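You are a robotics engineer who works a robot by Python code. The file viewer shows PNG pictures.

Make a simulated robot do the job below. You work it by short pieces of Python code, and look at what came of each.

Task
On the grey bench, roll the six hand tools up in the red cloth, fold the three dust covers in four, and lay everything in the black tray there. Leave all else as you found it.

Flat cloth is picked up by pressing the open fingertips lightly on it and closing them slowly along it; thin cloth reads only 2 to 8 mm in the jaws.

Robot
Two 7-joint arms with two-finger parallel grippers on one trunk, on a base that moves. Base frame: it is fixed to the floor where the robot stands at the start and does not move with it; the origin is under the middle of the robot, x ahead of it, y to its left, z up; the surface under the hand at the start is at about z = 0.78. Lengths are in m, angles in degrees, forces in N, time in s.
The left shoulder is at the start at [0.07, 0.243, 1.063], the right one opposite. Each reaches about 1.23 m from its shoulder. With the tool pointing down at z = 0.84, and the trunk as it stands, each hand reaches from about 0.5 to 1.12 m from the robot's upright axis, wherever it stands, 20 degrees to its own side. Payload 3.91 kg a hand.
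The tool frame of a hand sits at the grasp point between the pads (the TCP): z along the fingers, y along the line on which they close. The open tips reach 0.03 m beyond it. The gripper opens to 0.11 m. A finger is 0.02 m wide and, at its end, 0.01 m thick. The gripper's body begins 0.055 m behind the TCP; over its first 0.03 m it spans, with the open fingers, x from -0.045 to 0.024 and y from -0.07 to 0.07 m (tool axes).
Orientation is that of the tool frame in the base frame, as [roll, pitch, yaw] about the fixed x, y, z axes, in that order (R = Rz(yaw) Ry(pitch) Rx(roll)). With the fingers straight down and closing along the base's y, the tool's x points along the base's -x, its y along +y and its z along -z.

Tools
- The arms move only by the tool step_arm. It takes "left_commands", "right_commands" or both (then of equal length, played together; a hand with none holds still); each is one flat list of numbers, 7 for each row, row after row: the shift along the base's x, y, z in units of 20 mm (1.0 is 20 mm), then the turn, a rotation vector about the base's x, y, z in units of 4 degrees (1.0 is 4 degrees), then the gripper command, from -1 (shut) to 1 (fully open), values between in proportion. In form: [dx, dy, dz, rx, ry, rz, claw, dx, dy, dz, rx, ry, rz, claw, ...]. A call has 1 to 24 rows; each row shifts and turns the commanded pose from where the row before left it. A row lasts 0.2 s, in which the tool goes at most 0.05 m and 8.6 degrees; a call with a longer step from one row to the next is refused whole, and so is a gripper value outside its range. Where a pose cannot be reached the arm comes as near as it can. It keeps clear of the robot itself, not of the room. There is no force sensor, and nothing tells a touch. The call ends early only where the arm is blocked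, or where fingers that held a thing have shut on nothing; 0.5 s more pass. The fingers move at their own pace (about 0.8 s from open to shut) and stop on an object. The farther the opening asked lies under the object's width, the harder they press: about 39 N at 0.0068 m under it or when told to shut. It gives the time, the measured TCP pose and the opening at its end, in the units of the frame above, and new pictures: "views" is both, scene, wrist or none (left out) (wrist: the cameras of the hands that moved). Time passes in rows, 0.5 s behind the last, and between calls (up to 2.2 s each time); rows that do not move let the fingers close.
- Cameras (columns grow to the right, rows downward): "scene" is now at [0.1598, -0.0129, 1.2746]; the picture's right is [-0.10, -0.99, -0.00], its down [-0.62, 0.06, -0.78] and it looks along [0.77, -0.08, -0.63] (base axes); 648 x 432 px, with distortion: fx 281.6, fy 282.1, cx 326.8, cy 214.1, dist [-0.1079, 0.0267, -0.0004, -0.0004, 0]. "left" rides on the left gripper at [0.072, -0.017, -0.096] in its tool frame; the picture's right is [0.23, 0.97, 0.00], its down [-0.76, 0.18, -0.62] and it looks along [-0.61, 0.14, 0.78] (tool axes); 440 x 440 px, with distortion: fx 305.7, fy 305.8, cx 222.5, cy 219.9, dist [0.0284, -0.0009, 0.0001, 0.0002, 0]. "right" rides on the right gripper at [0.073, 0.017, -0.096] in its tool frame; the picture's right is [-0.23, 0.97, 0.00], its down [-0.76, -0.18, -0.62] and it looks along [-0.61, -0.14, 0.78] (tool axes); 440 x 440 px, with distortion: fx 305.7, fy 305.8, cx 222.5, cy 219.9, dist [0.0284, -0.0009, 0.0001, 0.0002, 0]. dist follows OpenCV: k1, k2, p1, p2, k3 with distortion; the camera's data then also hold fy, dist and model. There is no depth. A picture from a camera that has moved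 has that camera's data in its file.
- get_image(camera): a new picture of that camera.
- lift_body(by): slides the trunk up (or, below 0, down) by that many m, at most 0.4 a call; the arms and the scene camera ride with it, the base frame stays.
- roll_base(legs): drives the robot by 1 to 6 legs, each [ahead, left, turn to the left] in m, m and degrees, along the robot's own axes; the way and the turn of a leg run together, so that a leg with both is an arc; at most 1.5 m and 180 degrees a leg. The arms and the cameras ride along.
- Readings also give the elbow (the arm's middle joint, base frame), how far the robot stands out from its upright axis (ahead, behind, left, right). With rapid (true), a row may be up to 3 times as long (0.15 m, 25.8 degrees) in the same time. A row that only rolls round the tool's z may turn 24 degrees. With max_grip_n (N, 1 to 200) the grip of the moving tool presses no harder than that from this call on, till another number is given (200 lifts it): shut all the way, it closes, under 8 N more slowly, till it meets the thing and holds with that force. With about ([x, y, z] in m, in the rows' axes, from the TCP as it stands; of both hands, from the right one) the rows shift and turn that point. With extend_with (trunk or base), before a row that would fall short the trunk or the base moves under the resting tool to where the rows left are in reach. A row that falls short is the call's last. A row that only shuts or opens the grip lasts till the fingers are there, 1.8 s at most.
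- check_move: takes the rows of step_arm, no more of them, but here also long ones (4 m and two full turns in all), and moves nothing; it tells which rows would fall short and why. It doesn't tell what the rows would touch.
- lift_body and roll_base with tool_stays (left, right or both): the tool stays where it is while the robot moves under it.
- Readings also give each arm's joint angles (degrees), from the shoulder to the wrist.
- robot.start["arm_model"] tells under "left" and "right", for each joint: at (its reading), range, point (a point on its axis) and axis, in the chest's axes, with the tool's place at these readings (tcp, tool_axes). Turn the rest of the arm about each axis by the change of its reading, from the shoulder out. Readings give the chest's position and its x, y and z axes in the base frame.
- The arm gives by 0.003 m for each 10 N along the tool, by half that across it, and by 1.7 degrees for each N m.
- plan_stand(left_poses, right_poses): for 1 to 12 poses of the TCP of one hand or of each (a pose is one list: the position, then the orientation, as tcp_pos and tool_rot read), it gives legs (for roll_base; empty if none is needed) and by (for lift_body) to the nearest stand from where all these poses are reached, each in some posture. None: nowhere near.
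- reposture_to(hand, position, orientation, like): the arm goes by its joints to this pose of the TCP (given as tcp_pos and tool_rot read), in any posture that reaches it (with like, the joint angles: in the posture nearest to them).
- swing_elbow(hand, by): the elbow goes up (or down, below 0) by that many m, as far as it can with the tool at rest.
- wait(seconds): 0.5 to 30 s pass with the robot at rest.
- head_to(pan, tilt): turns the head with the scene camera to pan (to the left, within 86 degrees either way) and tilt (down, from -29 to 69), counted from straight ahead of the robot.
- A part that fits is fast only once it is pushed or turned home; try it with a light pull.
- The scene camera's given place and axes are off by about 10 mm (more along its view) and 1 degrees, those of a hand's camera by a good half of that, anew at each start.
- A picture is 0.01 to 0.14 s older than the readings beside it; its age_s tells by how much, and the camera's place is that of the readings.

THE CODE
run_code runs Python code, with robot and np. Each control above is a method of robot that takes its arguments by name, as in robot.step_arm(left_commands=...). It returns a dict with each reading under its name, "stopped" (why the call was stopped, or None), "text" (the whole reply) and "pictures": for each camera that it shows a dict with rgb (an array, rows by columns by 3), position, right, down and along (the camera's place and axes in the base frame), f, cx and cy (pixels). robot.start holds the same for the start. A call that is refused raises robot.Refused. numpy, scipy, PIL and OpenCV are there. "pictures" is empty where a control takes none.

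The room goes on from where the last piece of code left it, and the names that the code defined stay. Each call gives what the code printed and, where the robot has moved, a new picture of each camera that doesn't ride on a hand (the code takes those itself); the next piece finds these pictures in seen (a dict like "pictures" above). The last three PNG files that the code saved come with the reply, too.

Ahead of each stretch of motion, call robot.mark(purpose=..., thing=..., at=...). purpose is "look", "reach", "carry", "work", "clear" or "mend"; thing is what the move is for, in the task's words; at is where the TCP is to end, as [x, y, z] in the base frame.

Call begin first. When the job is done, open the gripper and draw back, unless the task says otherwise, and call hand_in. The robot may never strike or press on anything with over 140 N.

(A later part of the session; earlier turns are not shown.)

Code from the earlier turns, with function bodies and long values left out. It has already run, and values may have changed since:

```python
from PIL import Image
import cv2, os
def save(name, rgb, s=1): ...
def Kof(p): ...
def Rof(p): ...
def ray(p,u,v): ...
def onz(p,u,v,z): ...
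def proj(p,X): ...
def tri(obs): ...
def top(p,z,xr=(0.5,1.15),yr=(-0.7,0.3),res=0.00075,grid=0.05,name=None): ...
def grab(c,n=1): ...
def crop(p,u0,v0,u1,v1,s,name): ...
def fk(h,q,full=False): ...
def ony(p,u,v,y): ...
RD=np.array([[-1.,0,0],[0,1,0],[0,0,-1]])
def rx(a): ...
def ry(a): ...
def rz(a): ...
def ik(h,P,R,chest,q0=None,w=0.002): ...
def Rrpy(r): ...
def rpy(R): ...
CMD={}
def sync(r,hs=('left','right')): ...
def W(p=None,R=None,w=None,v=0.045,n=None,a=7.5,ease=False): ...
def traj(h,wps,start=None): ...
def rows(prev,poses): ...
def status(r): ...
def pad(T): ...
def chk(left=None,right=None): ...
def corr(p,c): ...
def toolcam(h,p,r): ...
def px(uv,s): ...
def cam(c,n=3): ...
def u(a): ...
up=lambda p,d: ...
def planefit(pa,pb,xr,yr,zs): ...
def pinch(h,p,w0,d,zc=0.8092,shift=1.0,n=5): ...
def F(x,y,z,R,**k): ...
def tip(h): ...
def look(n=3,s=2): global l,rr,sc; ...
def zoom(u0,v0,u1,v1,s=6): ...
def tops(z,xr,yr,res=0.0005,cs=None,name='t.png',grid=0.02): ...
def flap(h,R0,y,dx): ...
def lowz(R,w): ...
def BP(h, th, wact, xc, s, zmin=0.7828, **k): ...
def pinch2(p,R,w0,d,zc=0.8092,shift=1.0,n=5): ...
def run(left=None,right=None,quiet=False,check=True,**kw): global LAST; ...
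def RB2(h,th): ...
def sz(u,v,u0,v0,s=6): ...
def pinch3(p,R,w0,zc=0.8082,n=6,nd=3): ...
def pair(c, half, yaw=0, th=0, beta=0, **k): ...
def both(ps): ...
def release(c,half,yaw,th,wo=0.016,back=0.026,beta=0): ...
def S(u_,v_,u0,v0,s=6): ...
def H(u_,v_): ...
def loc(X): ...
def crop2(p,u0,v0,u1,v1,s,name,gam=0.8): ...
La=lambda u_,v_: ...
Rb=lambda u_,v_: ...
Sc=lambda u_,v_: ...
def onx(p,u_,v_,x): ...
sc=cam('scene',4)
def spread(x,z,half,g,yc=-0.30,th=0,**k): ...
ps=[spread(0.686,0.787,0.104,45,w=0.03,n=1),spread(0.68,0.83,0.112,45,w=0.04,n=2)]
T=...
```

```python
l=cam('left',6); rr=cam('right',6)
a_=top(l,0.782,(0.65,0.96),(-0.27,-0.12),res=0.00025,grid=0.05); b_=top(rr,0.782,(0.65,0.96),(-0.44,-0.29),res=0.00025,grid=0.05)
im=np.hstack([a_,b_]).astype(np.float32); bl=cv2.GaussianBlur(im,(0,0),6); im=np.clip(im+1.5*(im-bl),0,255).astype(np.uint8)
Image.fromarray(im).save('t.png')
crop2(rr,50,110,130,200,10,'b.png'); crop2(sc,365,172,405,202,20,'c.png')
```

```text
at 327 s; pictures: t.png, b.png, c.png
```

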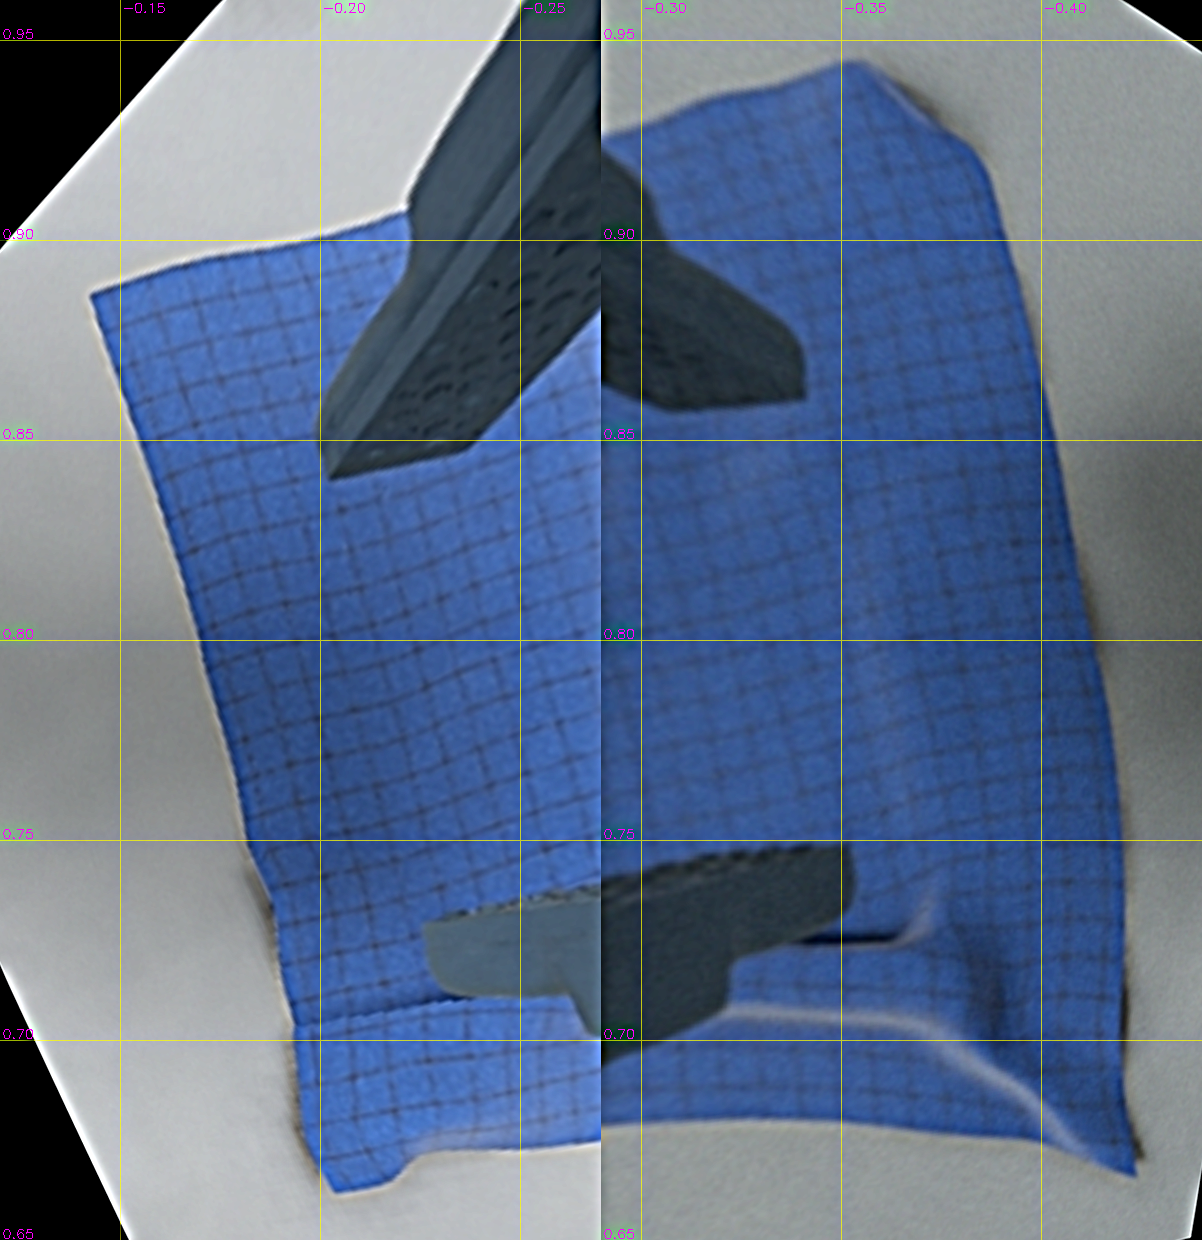

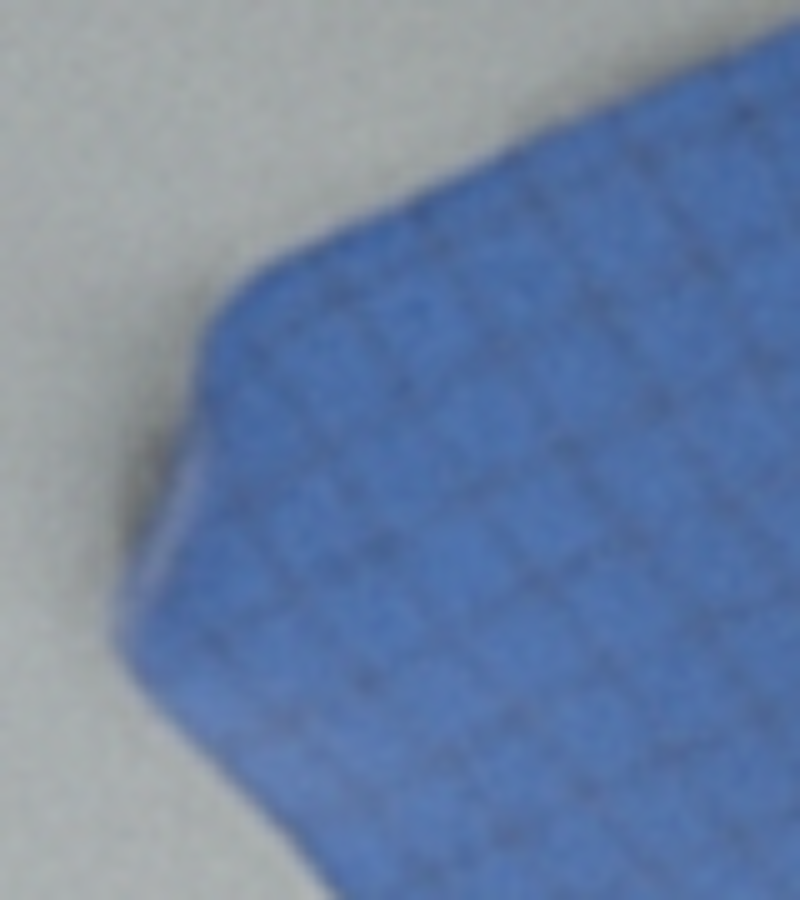

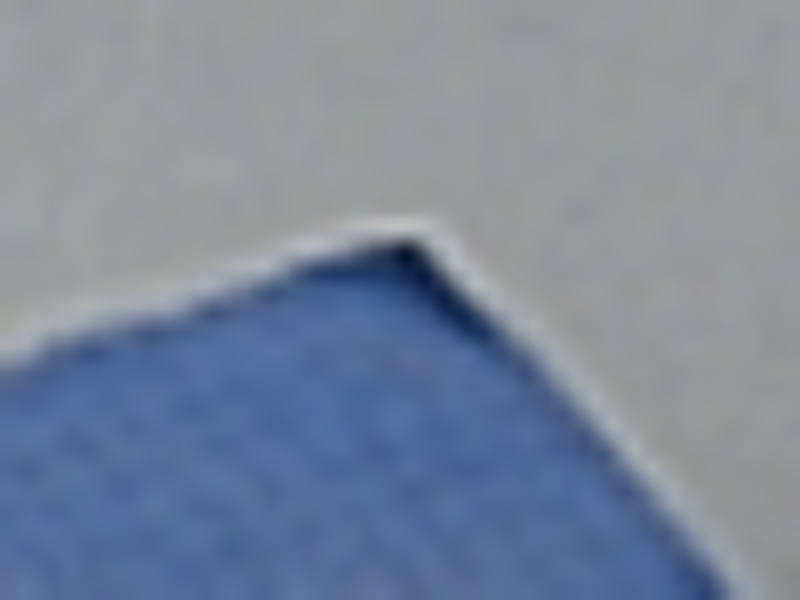

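```python
robot.mark(purpose='work',thing='blue dust cover',at=[0.92,-0.172,0.81])
Rl=rz(-76)@RD
L_=traj('left',[F(0.84,-0.172,0.83,Rl,w=0.02,n=3),F(0.858,-0.170,0.792,Rl,n=2),F(0.86,-0.170,0.7795,Rl,n=2),F(0.921,-0.174,0.7795,rz(-88)@RD,n=6),F(0.921,-0.174,0.80,rz(-88)@RD,n=2),F(0.83,-0.175,0.865,rz(-88)@RD,w=0.05,n=4)])
run(left=L_)
look(3); tops(0.783,(0.64,1.0),(-0.46,-0.10),res=0.0006,grid=0.05)
```

```text
t=331.4 stop=None
 left p=[ 0.8295 -0.1758  0.8936] err_mm=[-0.5 -0.8 -1.4] rot_err=[-0.2 -0.1  0.2] w=0.0500 q=[  90   21 -101  111   86  -80    3] el=[0.79 0.32 1.18]
 right p=[ 0.794  -0.3937  0.9192] err_mm=[-1.   1.3 -0.8] rot_err=[0.2 0.3 0.2] w=0.0597 q=[  94   67 -103  128   85  -82  -34] el=[ 0.52 -0.81  1.19]
at 331 s; pictures: scene, h.png, t.png
```

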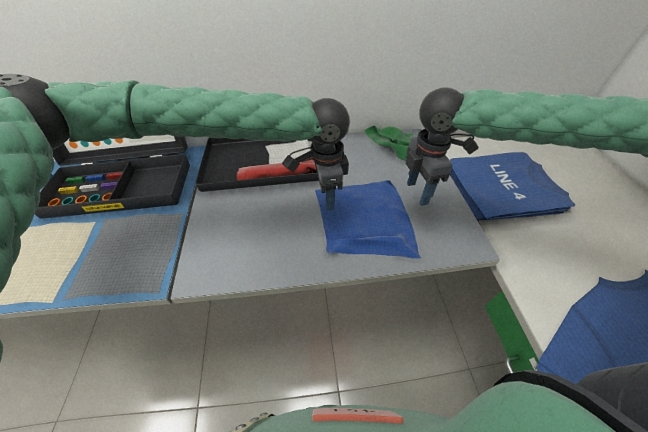

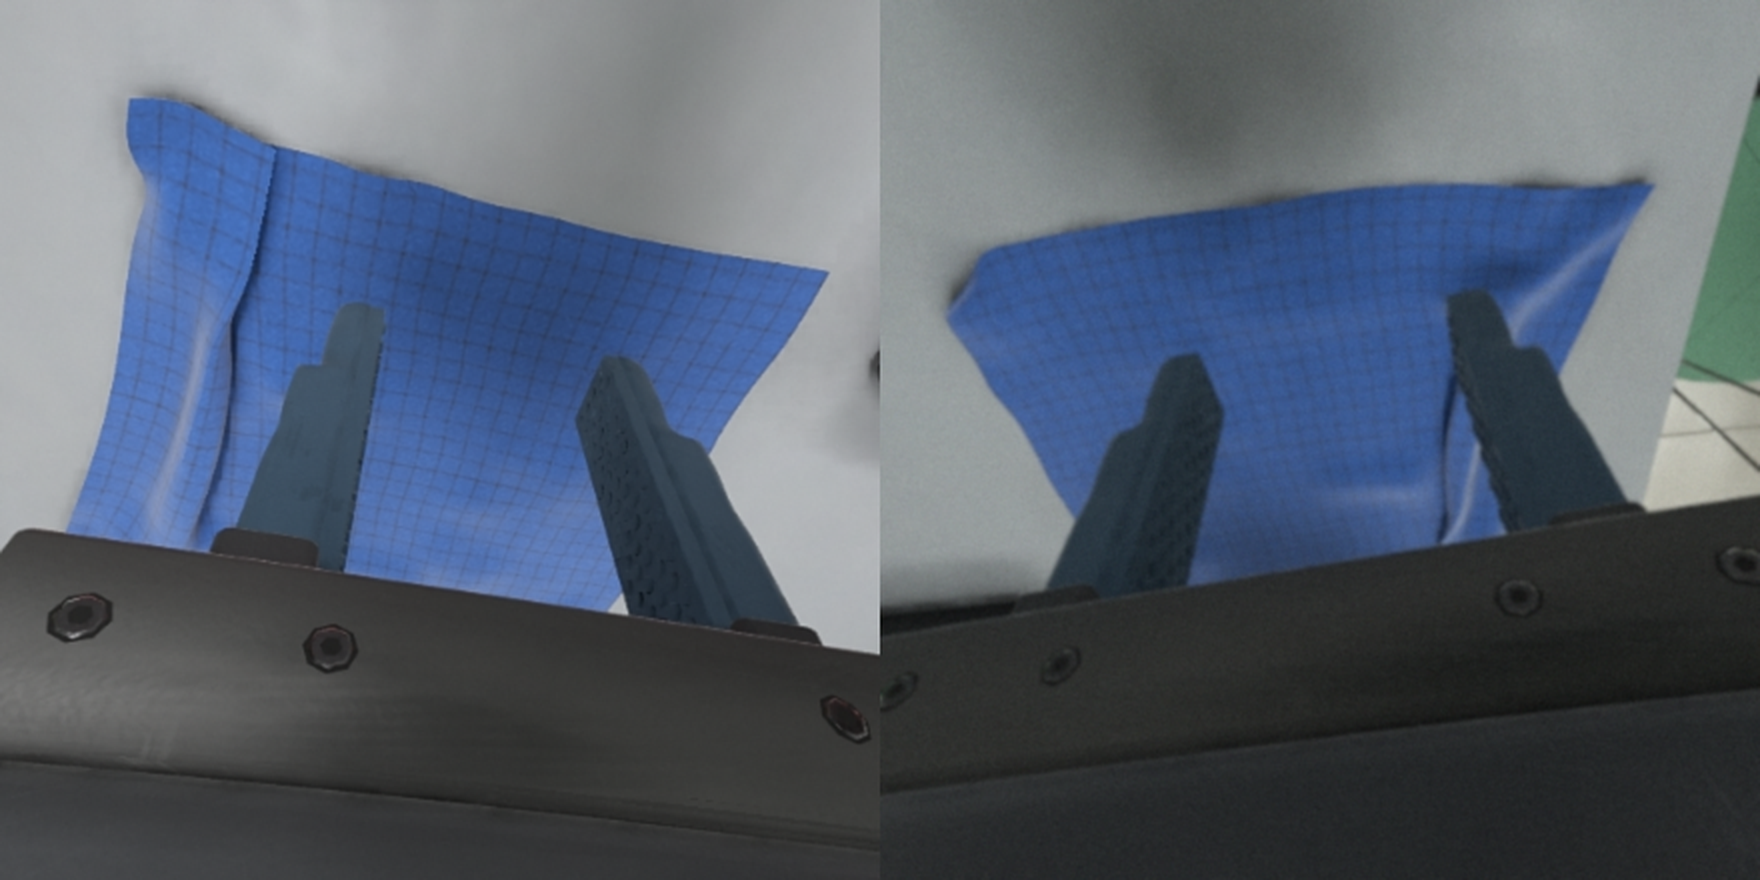

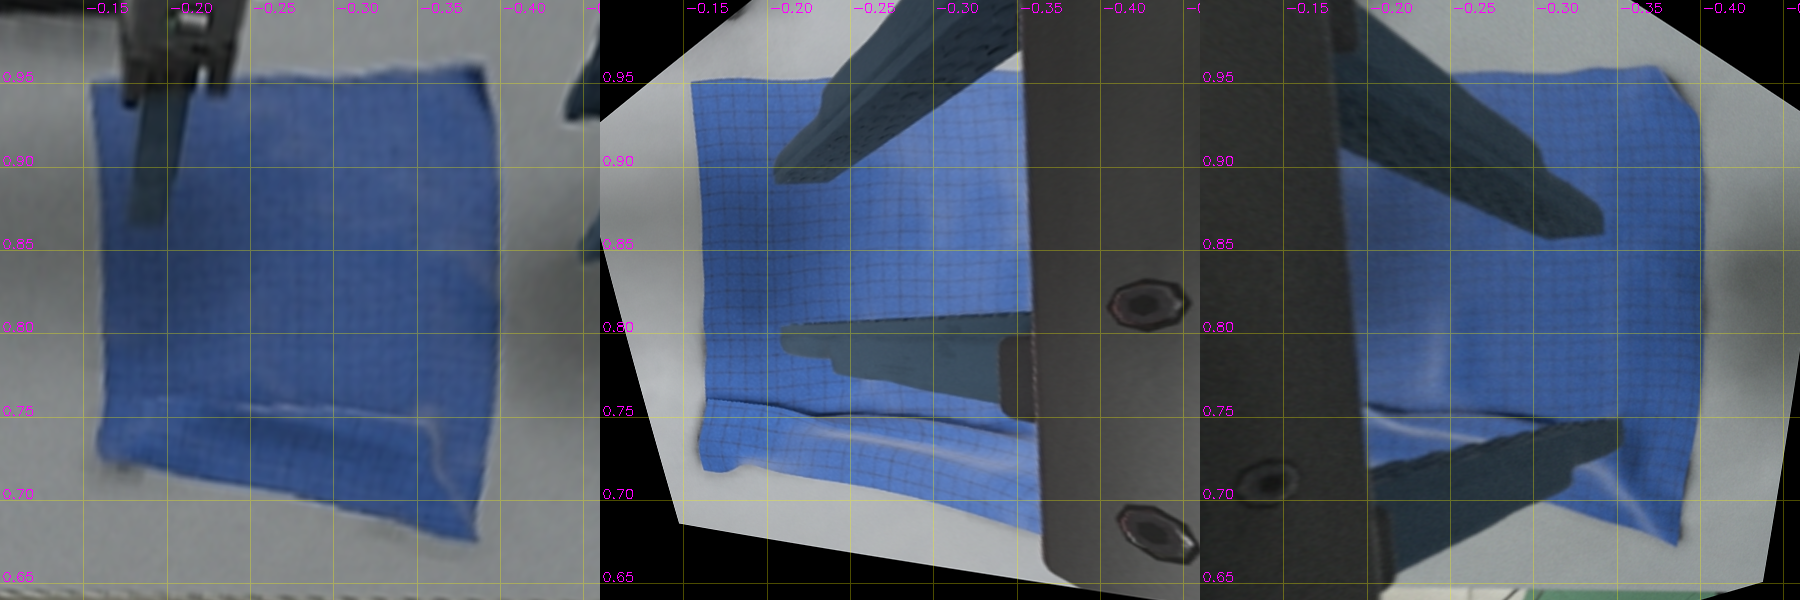

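```python
robot.mark(purpose='reach',thing='blue dust cover',at=[0.806,-0.187,0.81])
Rl=rz(2.7-90)@RD; Rr=rz(2.7+90)@RD
pl=[0.8065,-0.186]; pr=[0.816,-0.3785]
L_=traj('left',[F(*pl,0.82,Rl,w=0.037,n=4)]+pinch3(pl,Rl,0.037,zc=0.8072,n=5,nd=2)[:-1])
R_=traj('right',[F(*pr,0.82,Rr,w=0.037,n=4)]+pinch3(pr,Rr,0.037,zc=0.8072,n=5,nd=2)[:-1])
run(left=L_,right=R_)
look(2)
```

```text
t=334.7 stop=None
 left p=[ 0.8064 -0.1871  0.8113] err_mm=[-0.1 -1.1  4.1] rot_err=[ 0.2 -0.1  0.1] w=0.0019 q=[  85   18 -105  110   80  -76    6] el=[0.79 0.3  1.13]
 right p=[ 0.8148 -0.3771  0.8116] err_mm=[-1.2  1.4  4.4] rot_err=[-0.2 -0.   0.1] w=0.0022 q=[  87   62 -108  122   77  -74  -30] el=[ 0.56 -0.78  1.16]
at 335 s; pictures: scene, h.png
```

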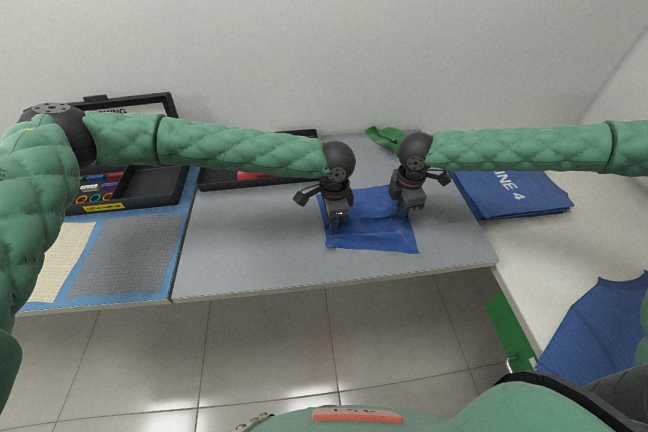

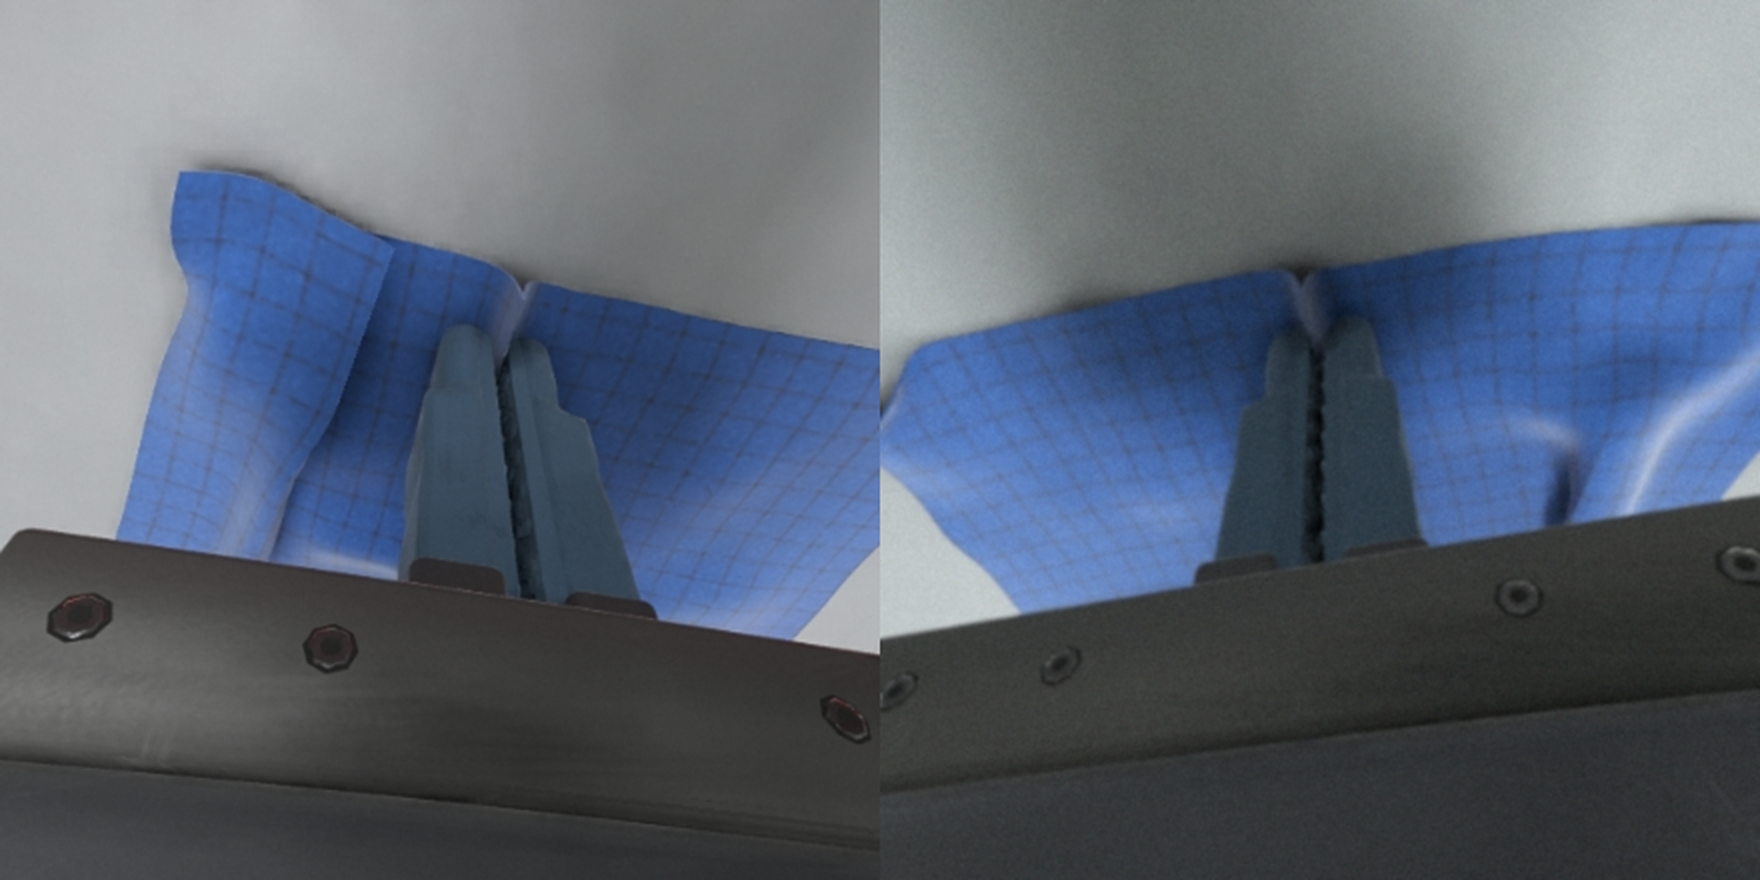

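```python
robot.mark(purpose='work',thing='blue dust cover',at=[0.87,-0.17,0.815])
hf=0.0968
ps=[pair([0.811,-0.282,0.80],hf,2.7,0,n=2),pair([0.80,-0.278,0.90],hf,1,0,n=4),pair([0.75,-0.27,0.95],hf,0,0,n=4)]
run(**both(ps))
look(2); sc=cam('scene',4); crop2(sc,320,140,450,260,9,'c.png',gam=0.6)
```

```text
t=337.3 stop=None
 left p=[ 0.7503 -0.1742  0.9784] err_mm=[ 0.3 -1.  -1.6] rot_err=[-0.1 -0.2  0.1] w=0.0019 q=[ 95  21 -96 121  92 -84   9] el=[0.78 0.33 1.23]
 right p=[ 0.7492 -0.366   0.9796] err_mm=[-0.8  0.8 -0.4] rot_err=[0.1 0.1 0.4] w=0.0019 q=[  99   67 -101  135   90  -86  -23] el=[ 0.51 -0.81  1.21]
at 340 s; pictures: scene, h.png, c.png
```

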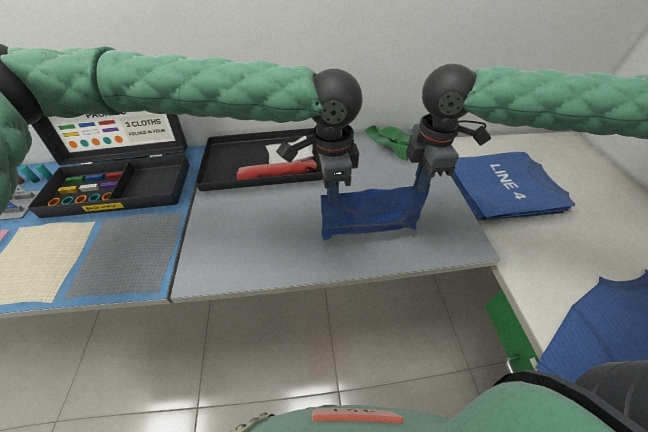

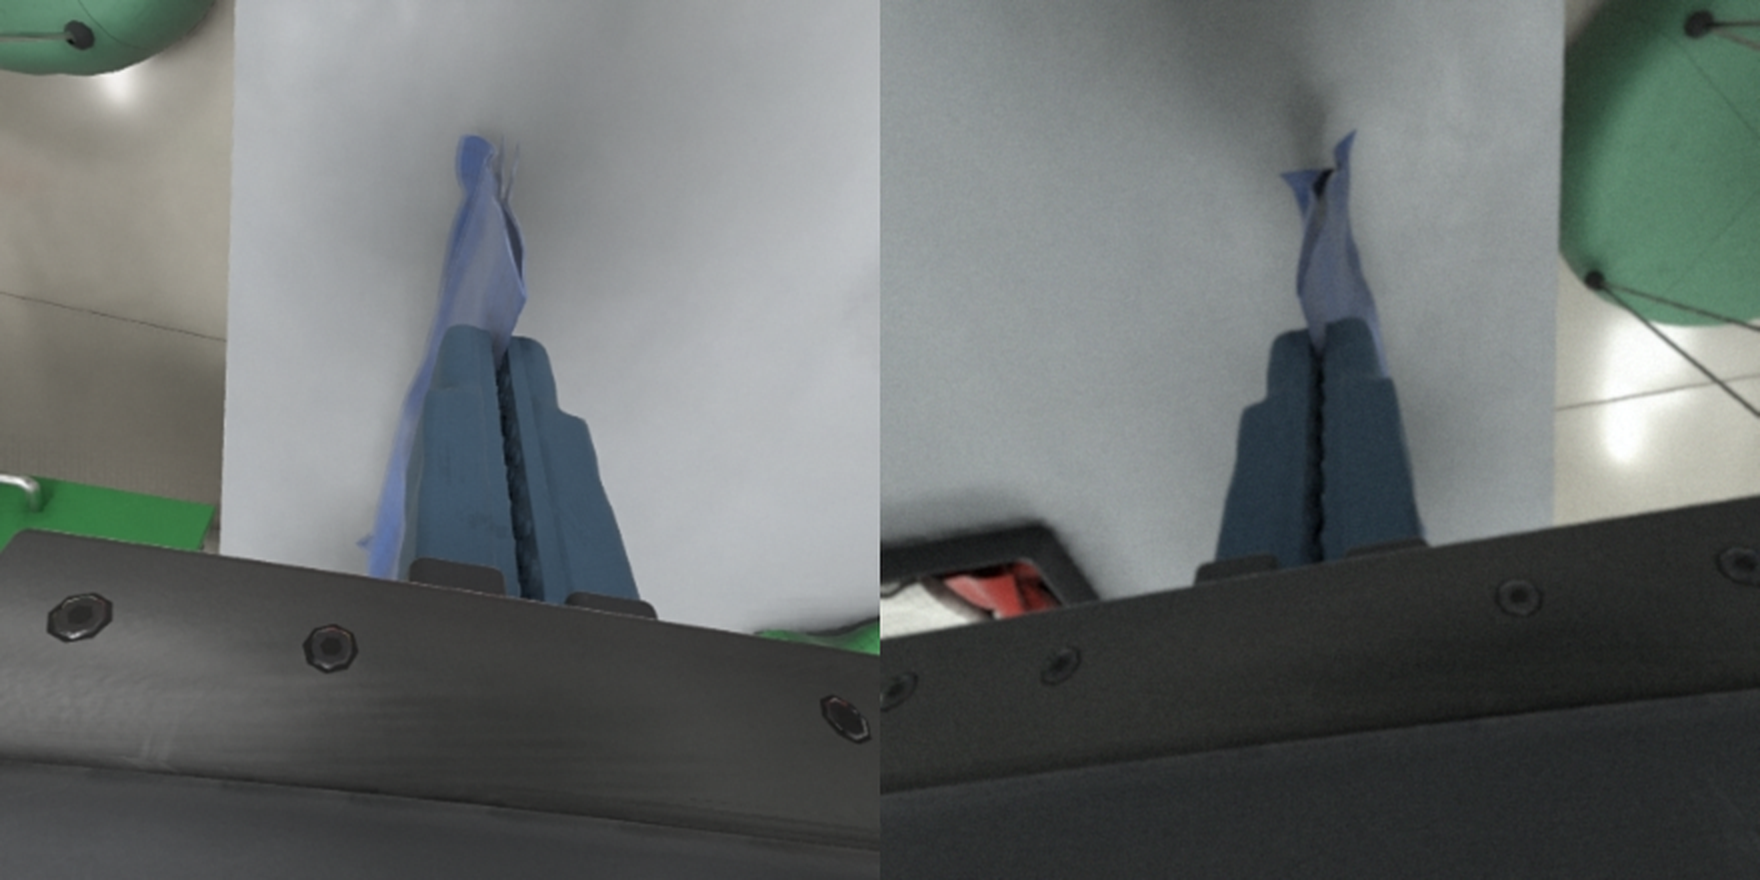

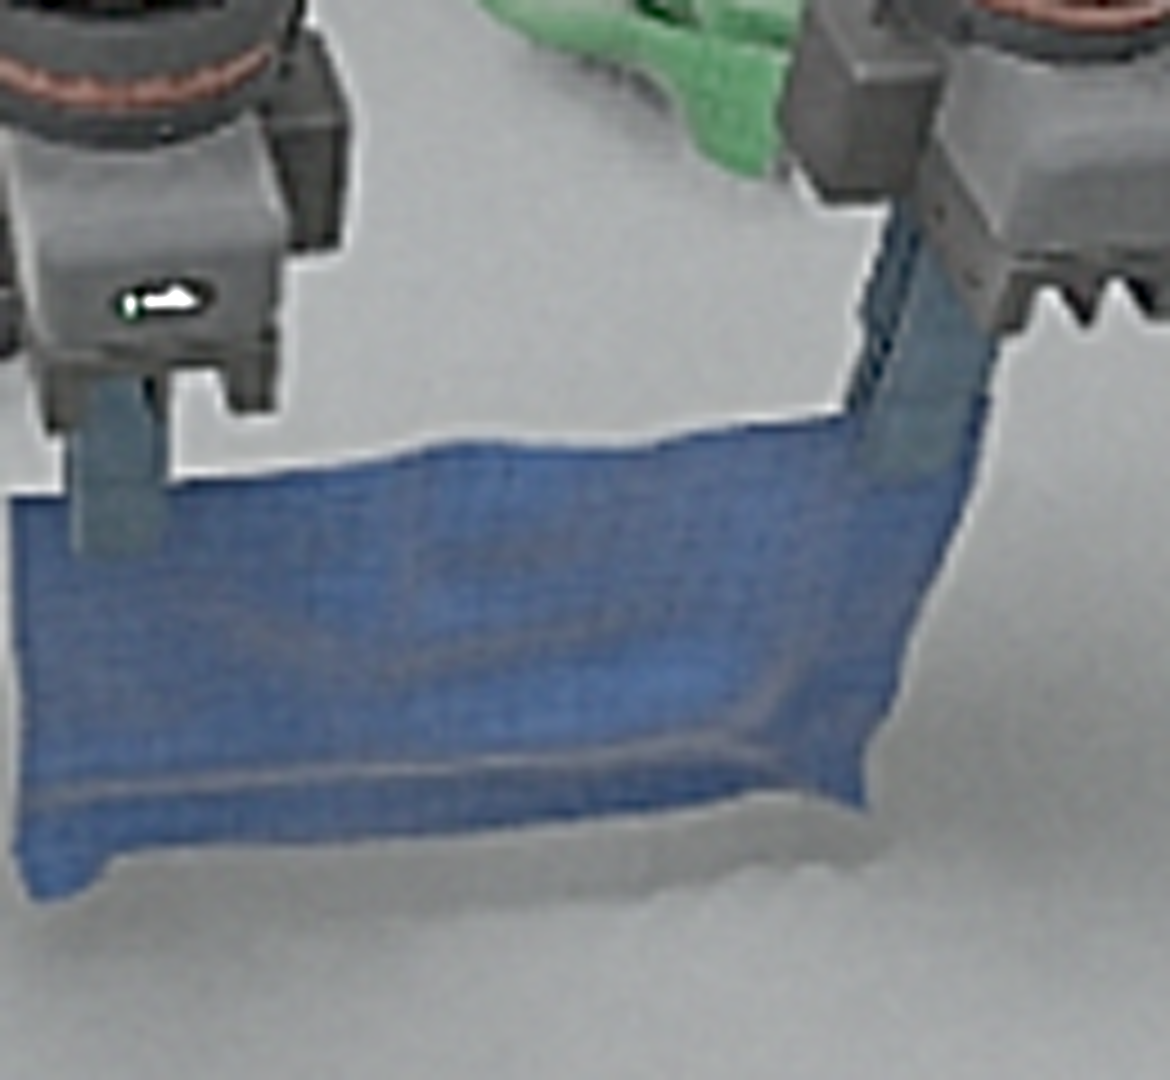

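```python
yc=-0.262
ps=[pair([0.712,yc,0.928],hf,0,0,n=3),pair([0.712,yc,0.912],hf,0,3,n=2),pair([0.737,yc,0.888],hf,0,12,n=2),pair([0.78,yc,0.847],hf,0,26,n=2),pair([0.823,yc,0.813],hf,0,38,n=2),pair([0.85,yc,0.797],hf,0,44,n=2),pair([0.864,yc,0.7925],hf,0,46,n=2)]
run(**both(ps))
look(2); top(sc,0.783,(0.64,1.0),(-0.46,-0.10),res=0.0005,grid=0.05,name='t.png');
```

```text
t=343.1 stop=None
 left p=[ 0.8851 -0.1666  0.8122] err_mm=[-0.5 -1.4 -1.1] rot_err=[-0.  -0.1 -0. ] w=0.0019 q=[ 77  15 -96  80 120 -98 -25] el=[0.78 0.27 1.06]
 right p=[ 0.8836 -0.3579  0.8127] err_mm=[-2.   0.9 -0.6] rot_err=[ 0.3 -0.1 -0. ] w=0.0022 q=[  84   45 -107   92  118 -101  -44] el=[ 0.67 -0.68  1.13]
at 343 s; pictures: scene, h.png, t.png
```

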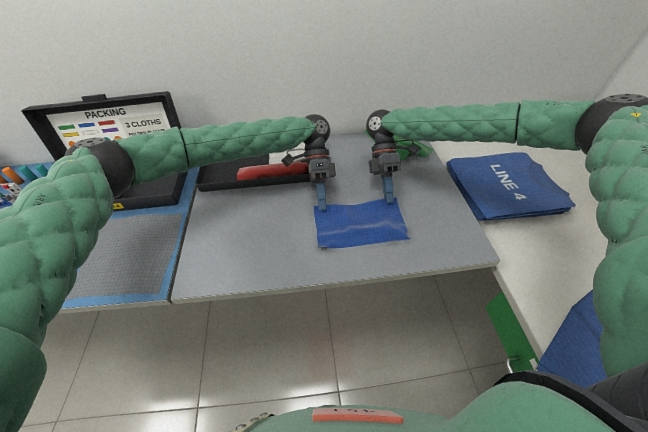

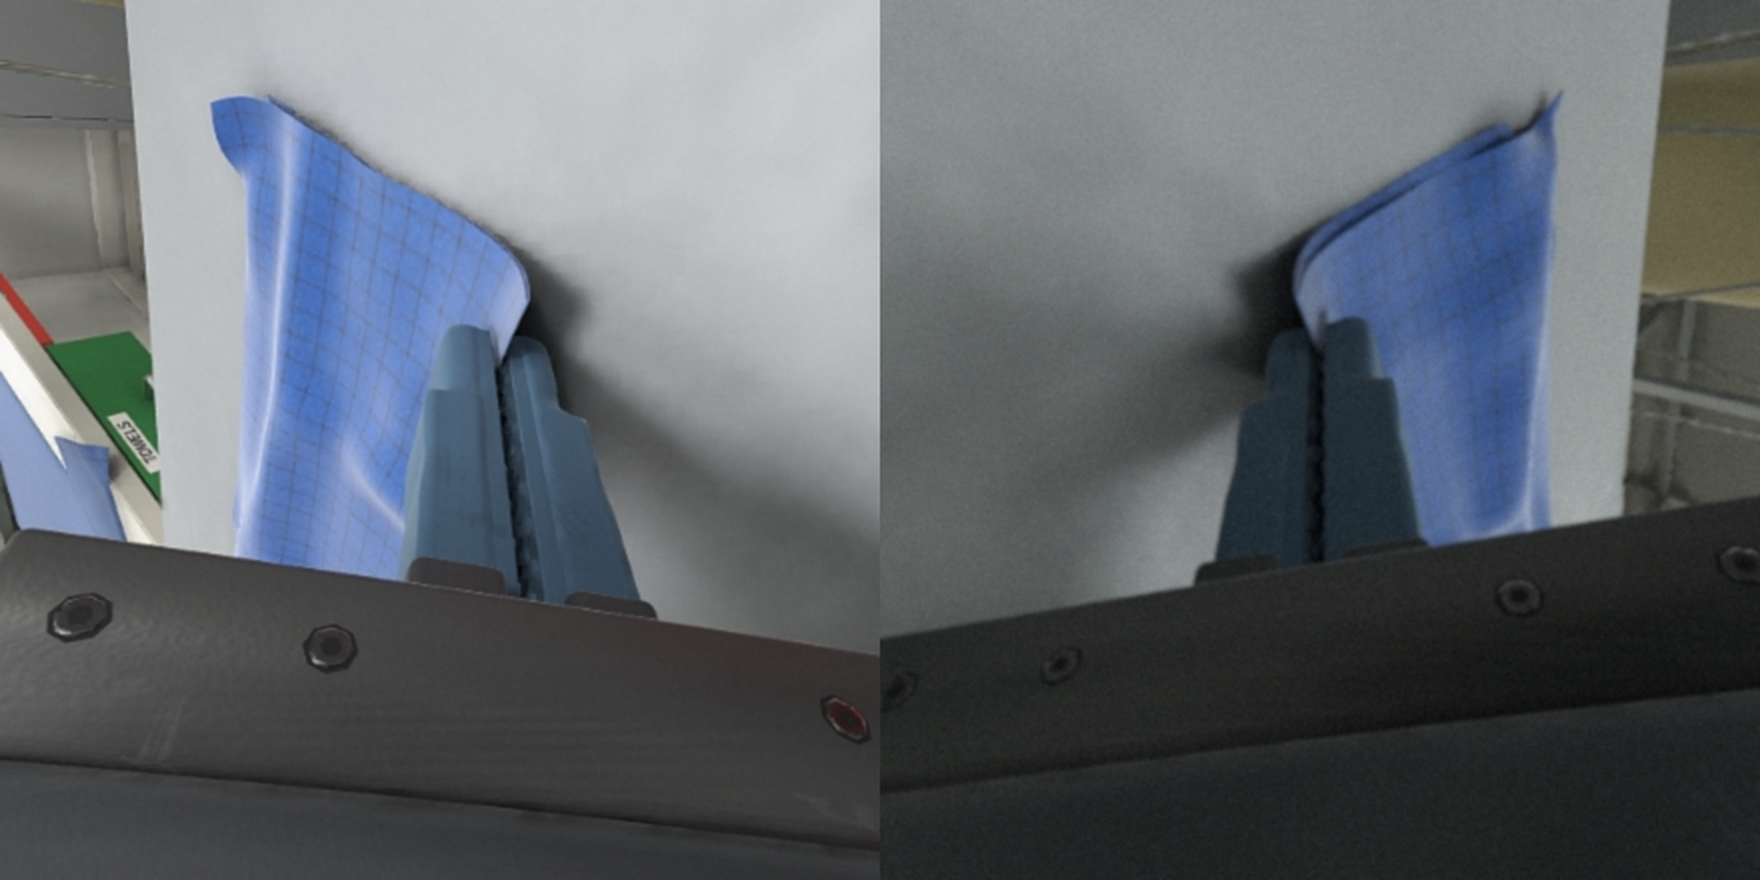

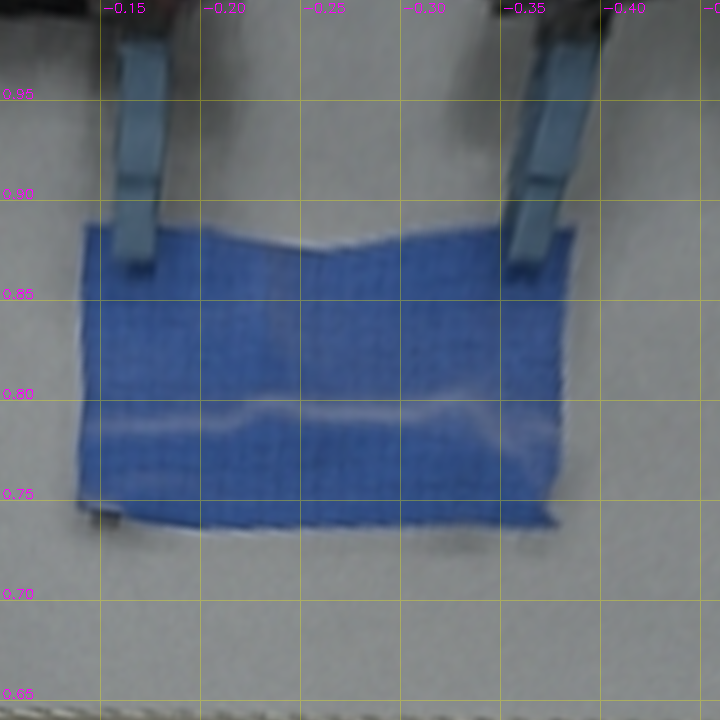

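```python
robot.mark(purpose='clear',thing='blue dust cover',at=[0.90,-0.165,0.835])
run(**both(release([0.864,yc,0.7925],hf,0,46)),quiet=True)
robot.mark(purpose='reach',thing='blue dust cover',at=[0.755,-0.26,0.81])
ps=[pair([0.85,-0.26,0.84],0.09,25,25,w=0.026,n=4),pair([0.82,-0.26,0.845],0.074,60,8,w=0.034,n=5),pair([0.807,-0.261,0.835],0.057,89,0,w=0.038,n=4)]
run(**both(ps))
look(3); tops(0.784,(0.70,0.91),(-0.41,-0.11),res=0.0004,cs=[l,rr])
```

```text
t=348.1 stop=None
 left p=[ 0.7496 -0.2615  0.8638] err_mm=[-0.4 -1.5 -1.2] rot_err=[ 0.4 -0.   0.1] w=0.0381 q=[  93    9 -106  112   86  -75  102] el=[0.81 0.22 1.2 ]
 right p=[ 0.8626 -0.2604  0.8646] err_mm=[-1.4  1.6 -0.4] rot_err=[ 0.1 -0.3  0.3] w=0.0381 q=[  89   49 -103  118   82  -78 -109] el=[ 0.65 -0.7   1.17]
at 348 s; pictures: scene, h.png, t.png
```

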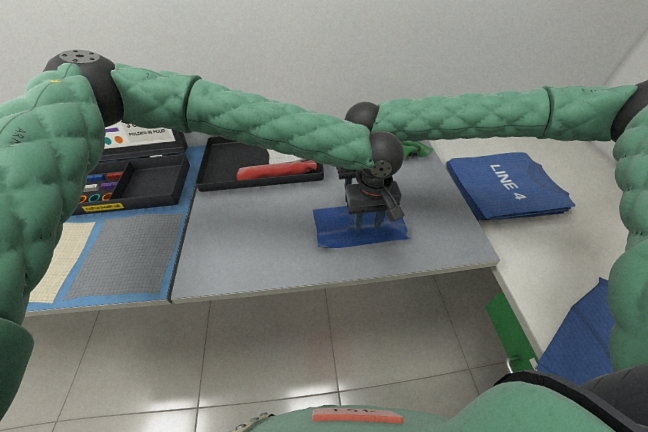

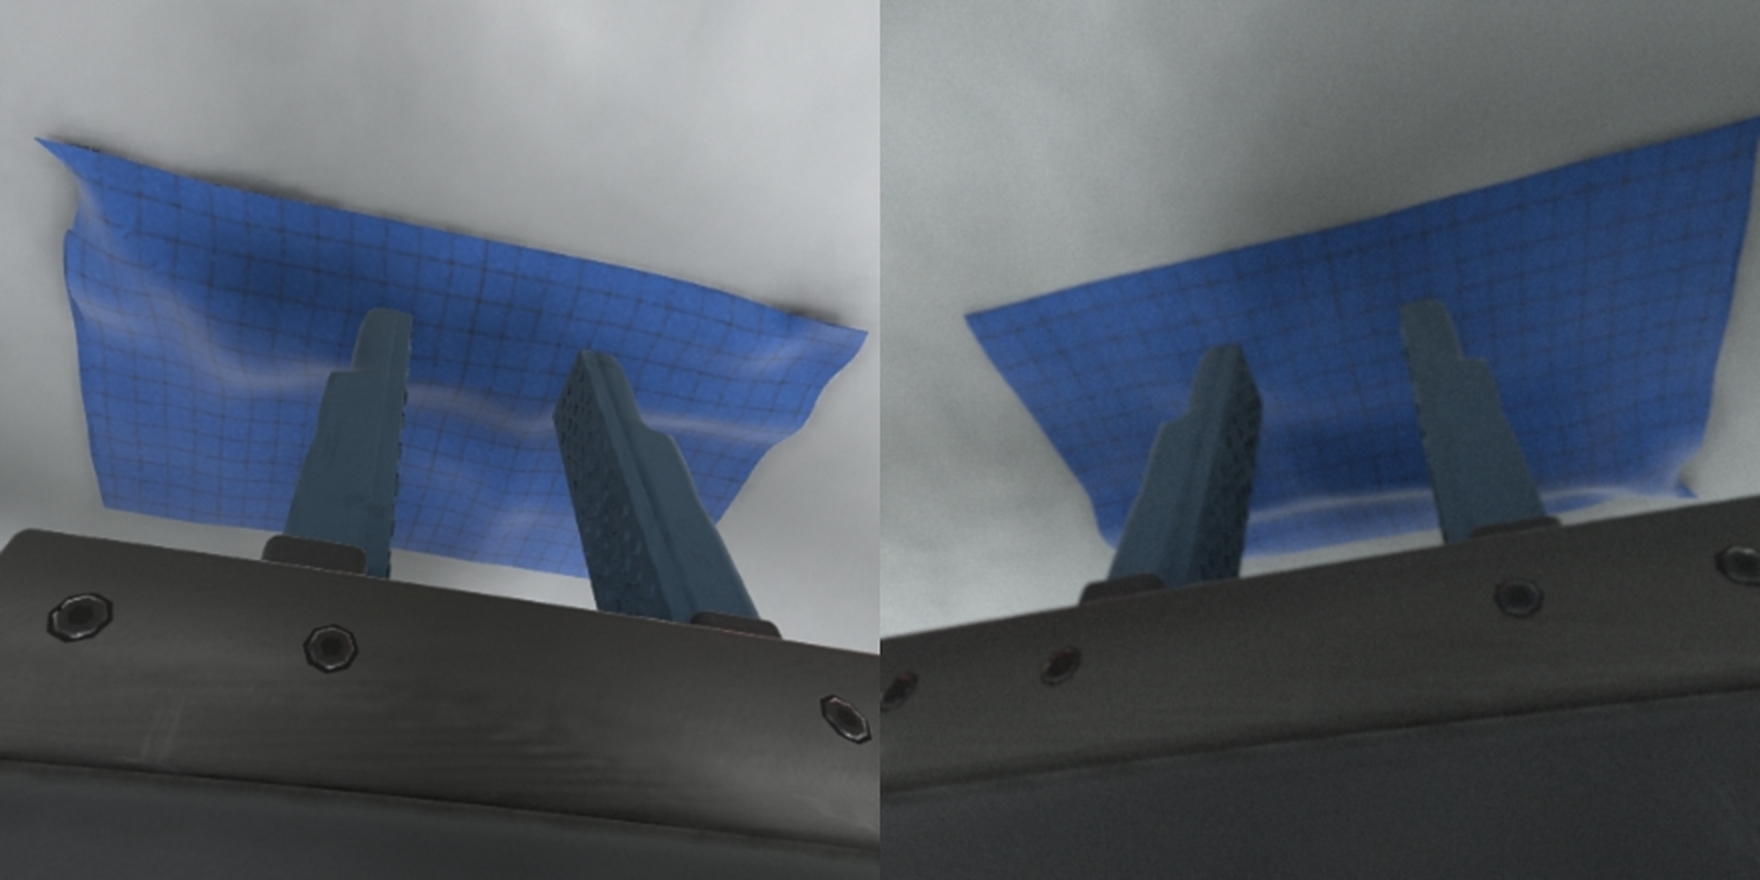

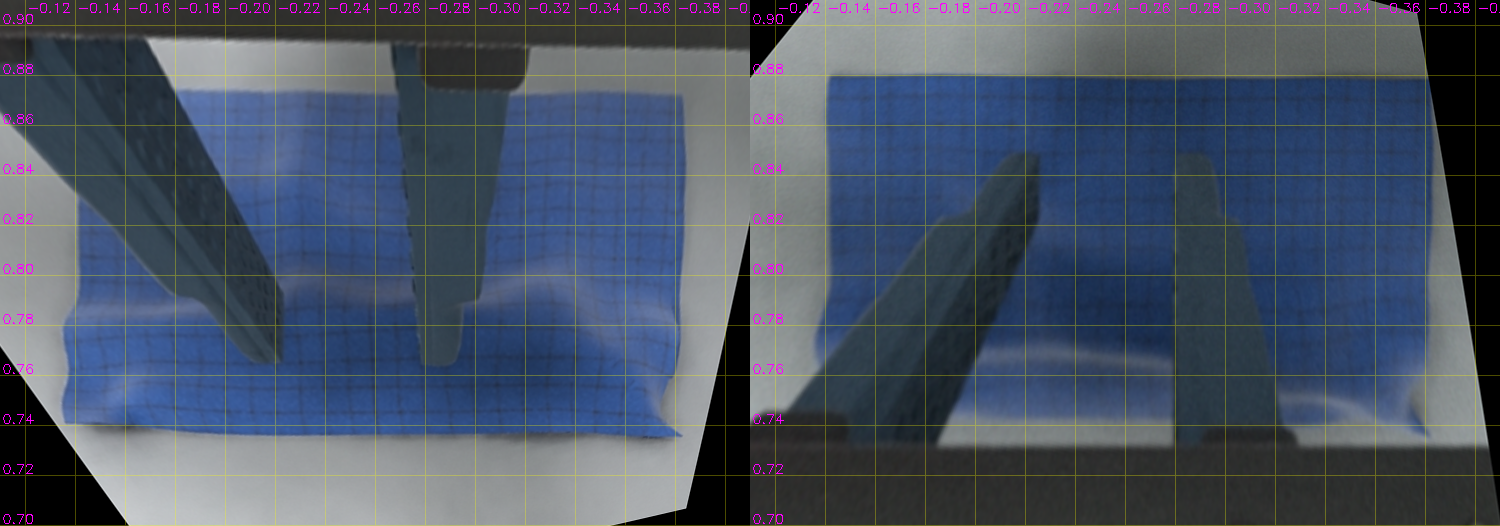

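```python
pl=[0.7535,-0.259]; pr=[0.8615,-0.2632]
run(left=traj('left',pinch3(pl,CMD['left'][1],0.038,zc=0.8080,n=5)[:-1]),right=traj('right',pinch3(pr,CMD['right'][1],0.038,zc=0.8080,n=5)[:-1]))
look(2)
```

```text
t=351.4 stop=None
 left p=[ 0.7533 -0.2607  0.8123] err_mm=[-0.2 -1.7  4.3] rot_err=[-0.1 -0.5 -0.1] w=0.0022 q=[  90    9 -109  110   82  -72  101] el=[0.81 0.21 1.17]
 right p=[ 0.86   -0.2617  0.8119] err_mm=[-1.5  1.5  3.9] rot_err=[ 0.1 -0.   0.5] w=0.0019 q=[  86   48 -105  117   79  -75 -109] el=[ 0.66 -0.7   1.14]
at 351 s; pictures: scene, h.png
```

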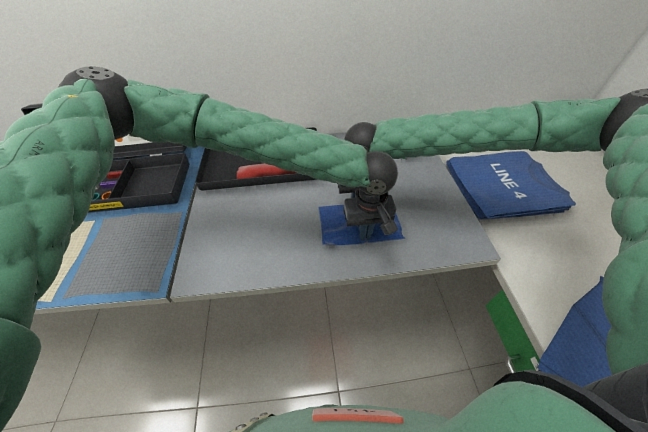

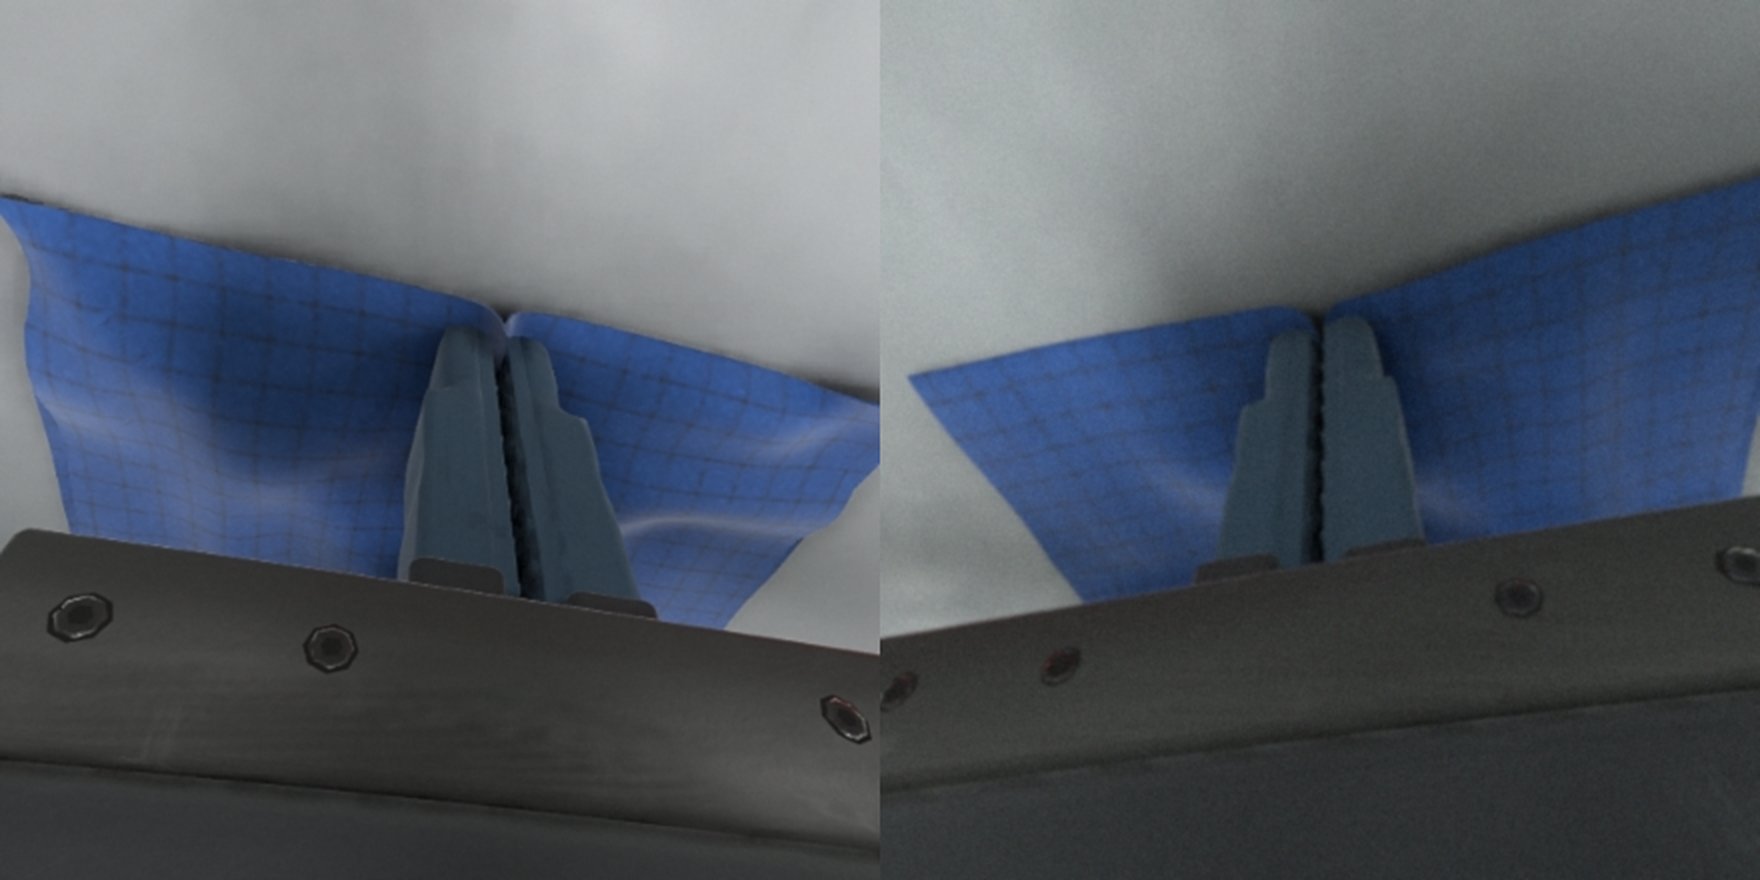

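```python
robot.mark(purpose='work',thing='blue dust cover',at=[0.83,-0.22,0.99])
hf=0.054
ps=[pair([0.8075,-0.261,0.795],hf,88,0,n=2),pair([0.8075,-0.261,0.84],hf,88,0,n=3)]
run(**both(ps))
look(2); zoom(300,170,430,260,8)
```

```text
t=352.9 stop=None
 left p=[ 0.7532 -0.2605  0.8695] err_mm=[-0.3 -1.4 -0.5] rot_err=[ 0.1 -0.1  0.1] w=0.0019 q=[  94   10 -106  112   87  -74  100] el=[0.81 0.22 1.2 ]
 right p=[ 0.8594 -0.2623  0.8699] err_mm=[-2.1  0.6 -0.1] rot_err=[0.2 0.1 0.2] w=0.0019 q=[  90   49 -102  119   83  -79 -108] el=[ 0.65 -0.71  1.17]
at 353 s; pictures: scene, h.png, z.png
```

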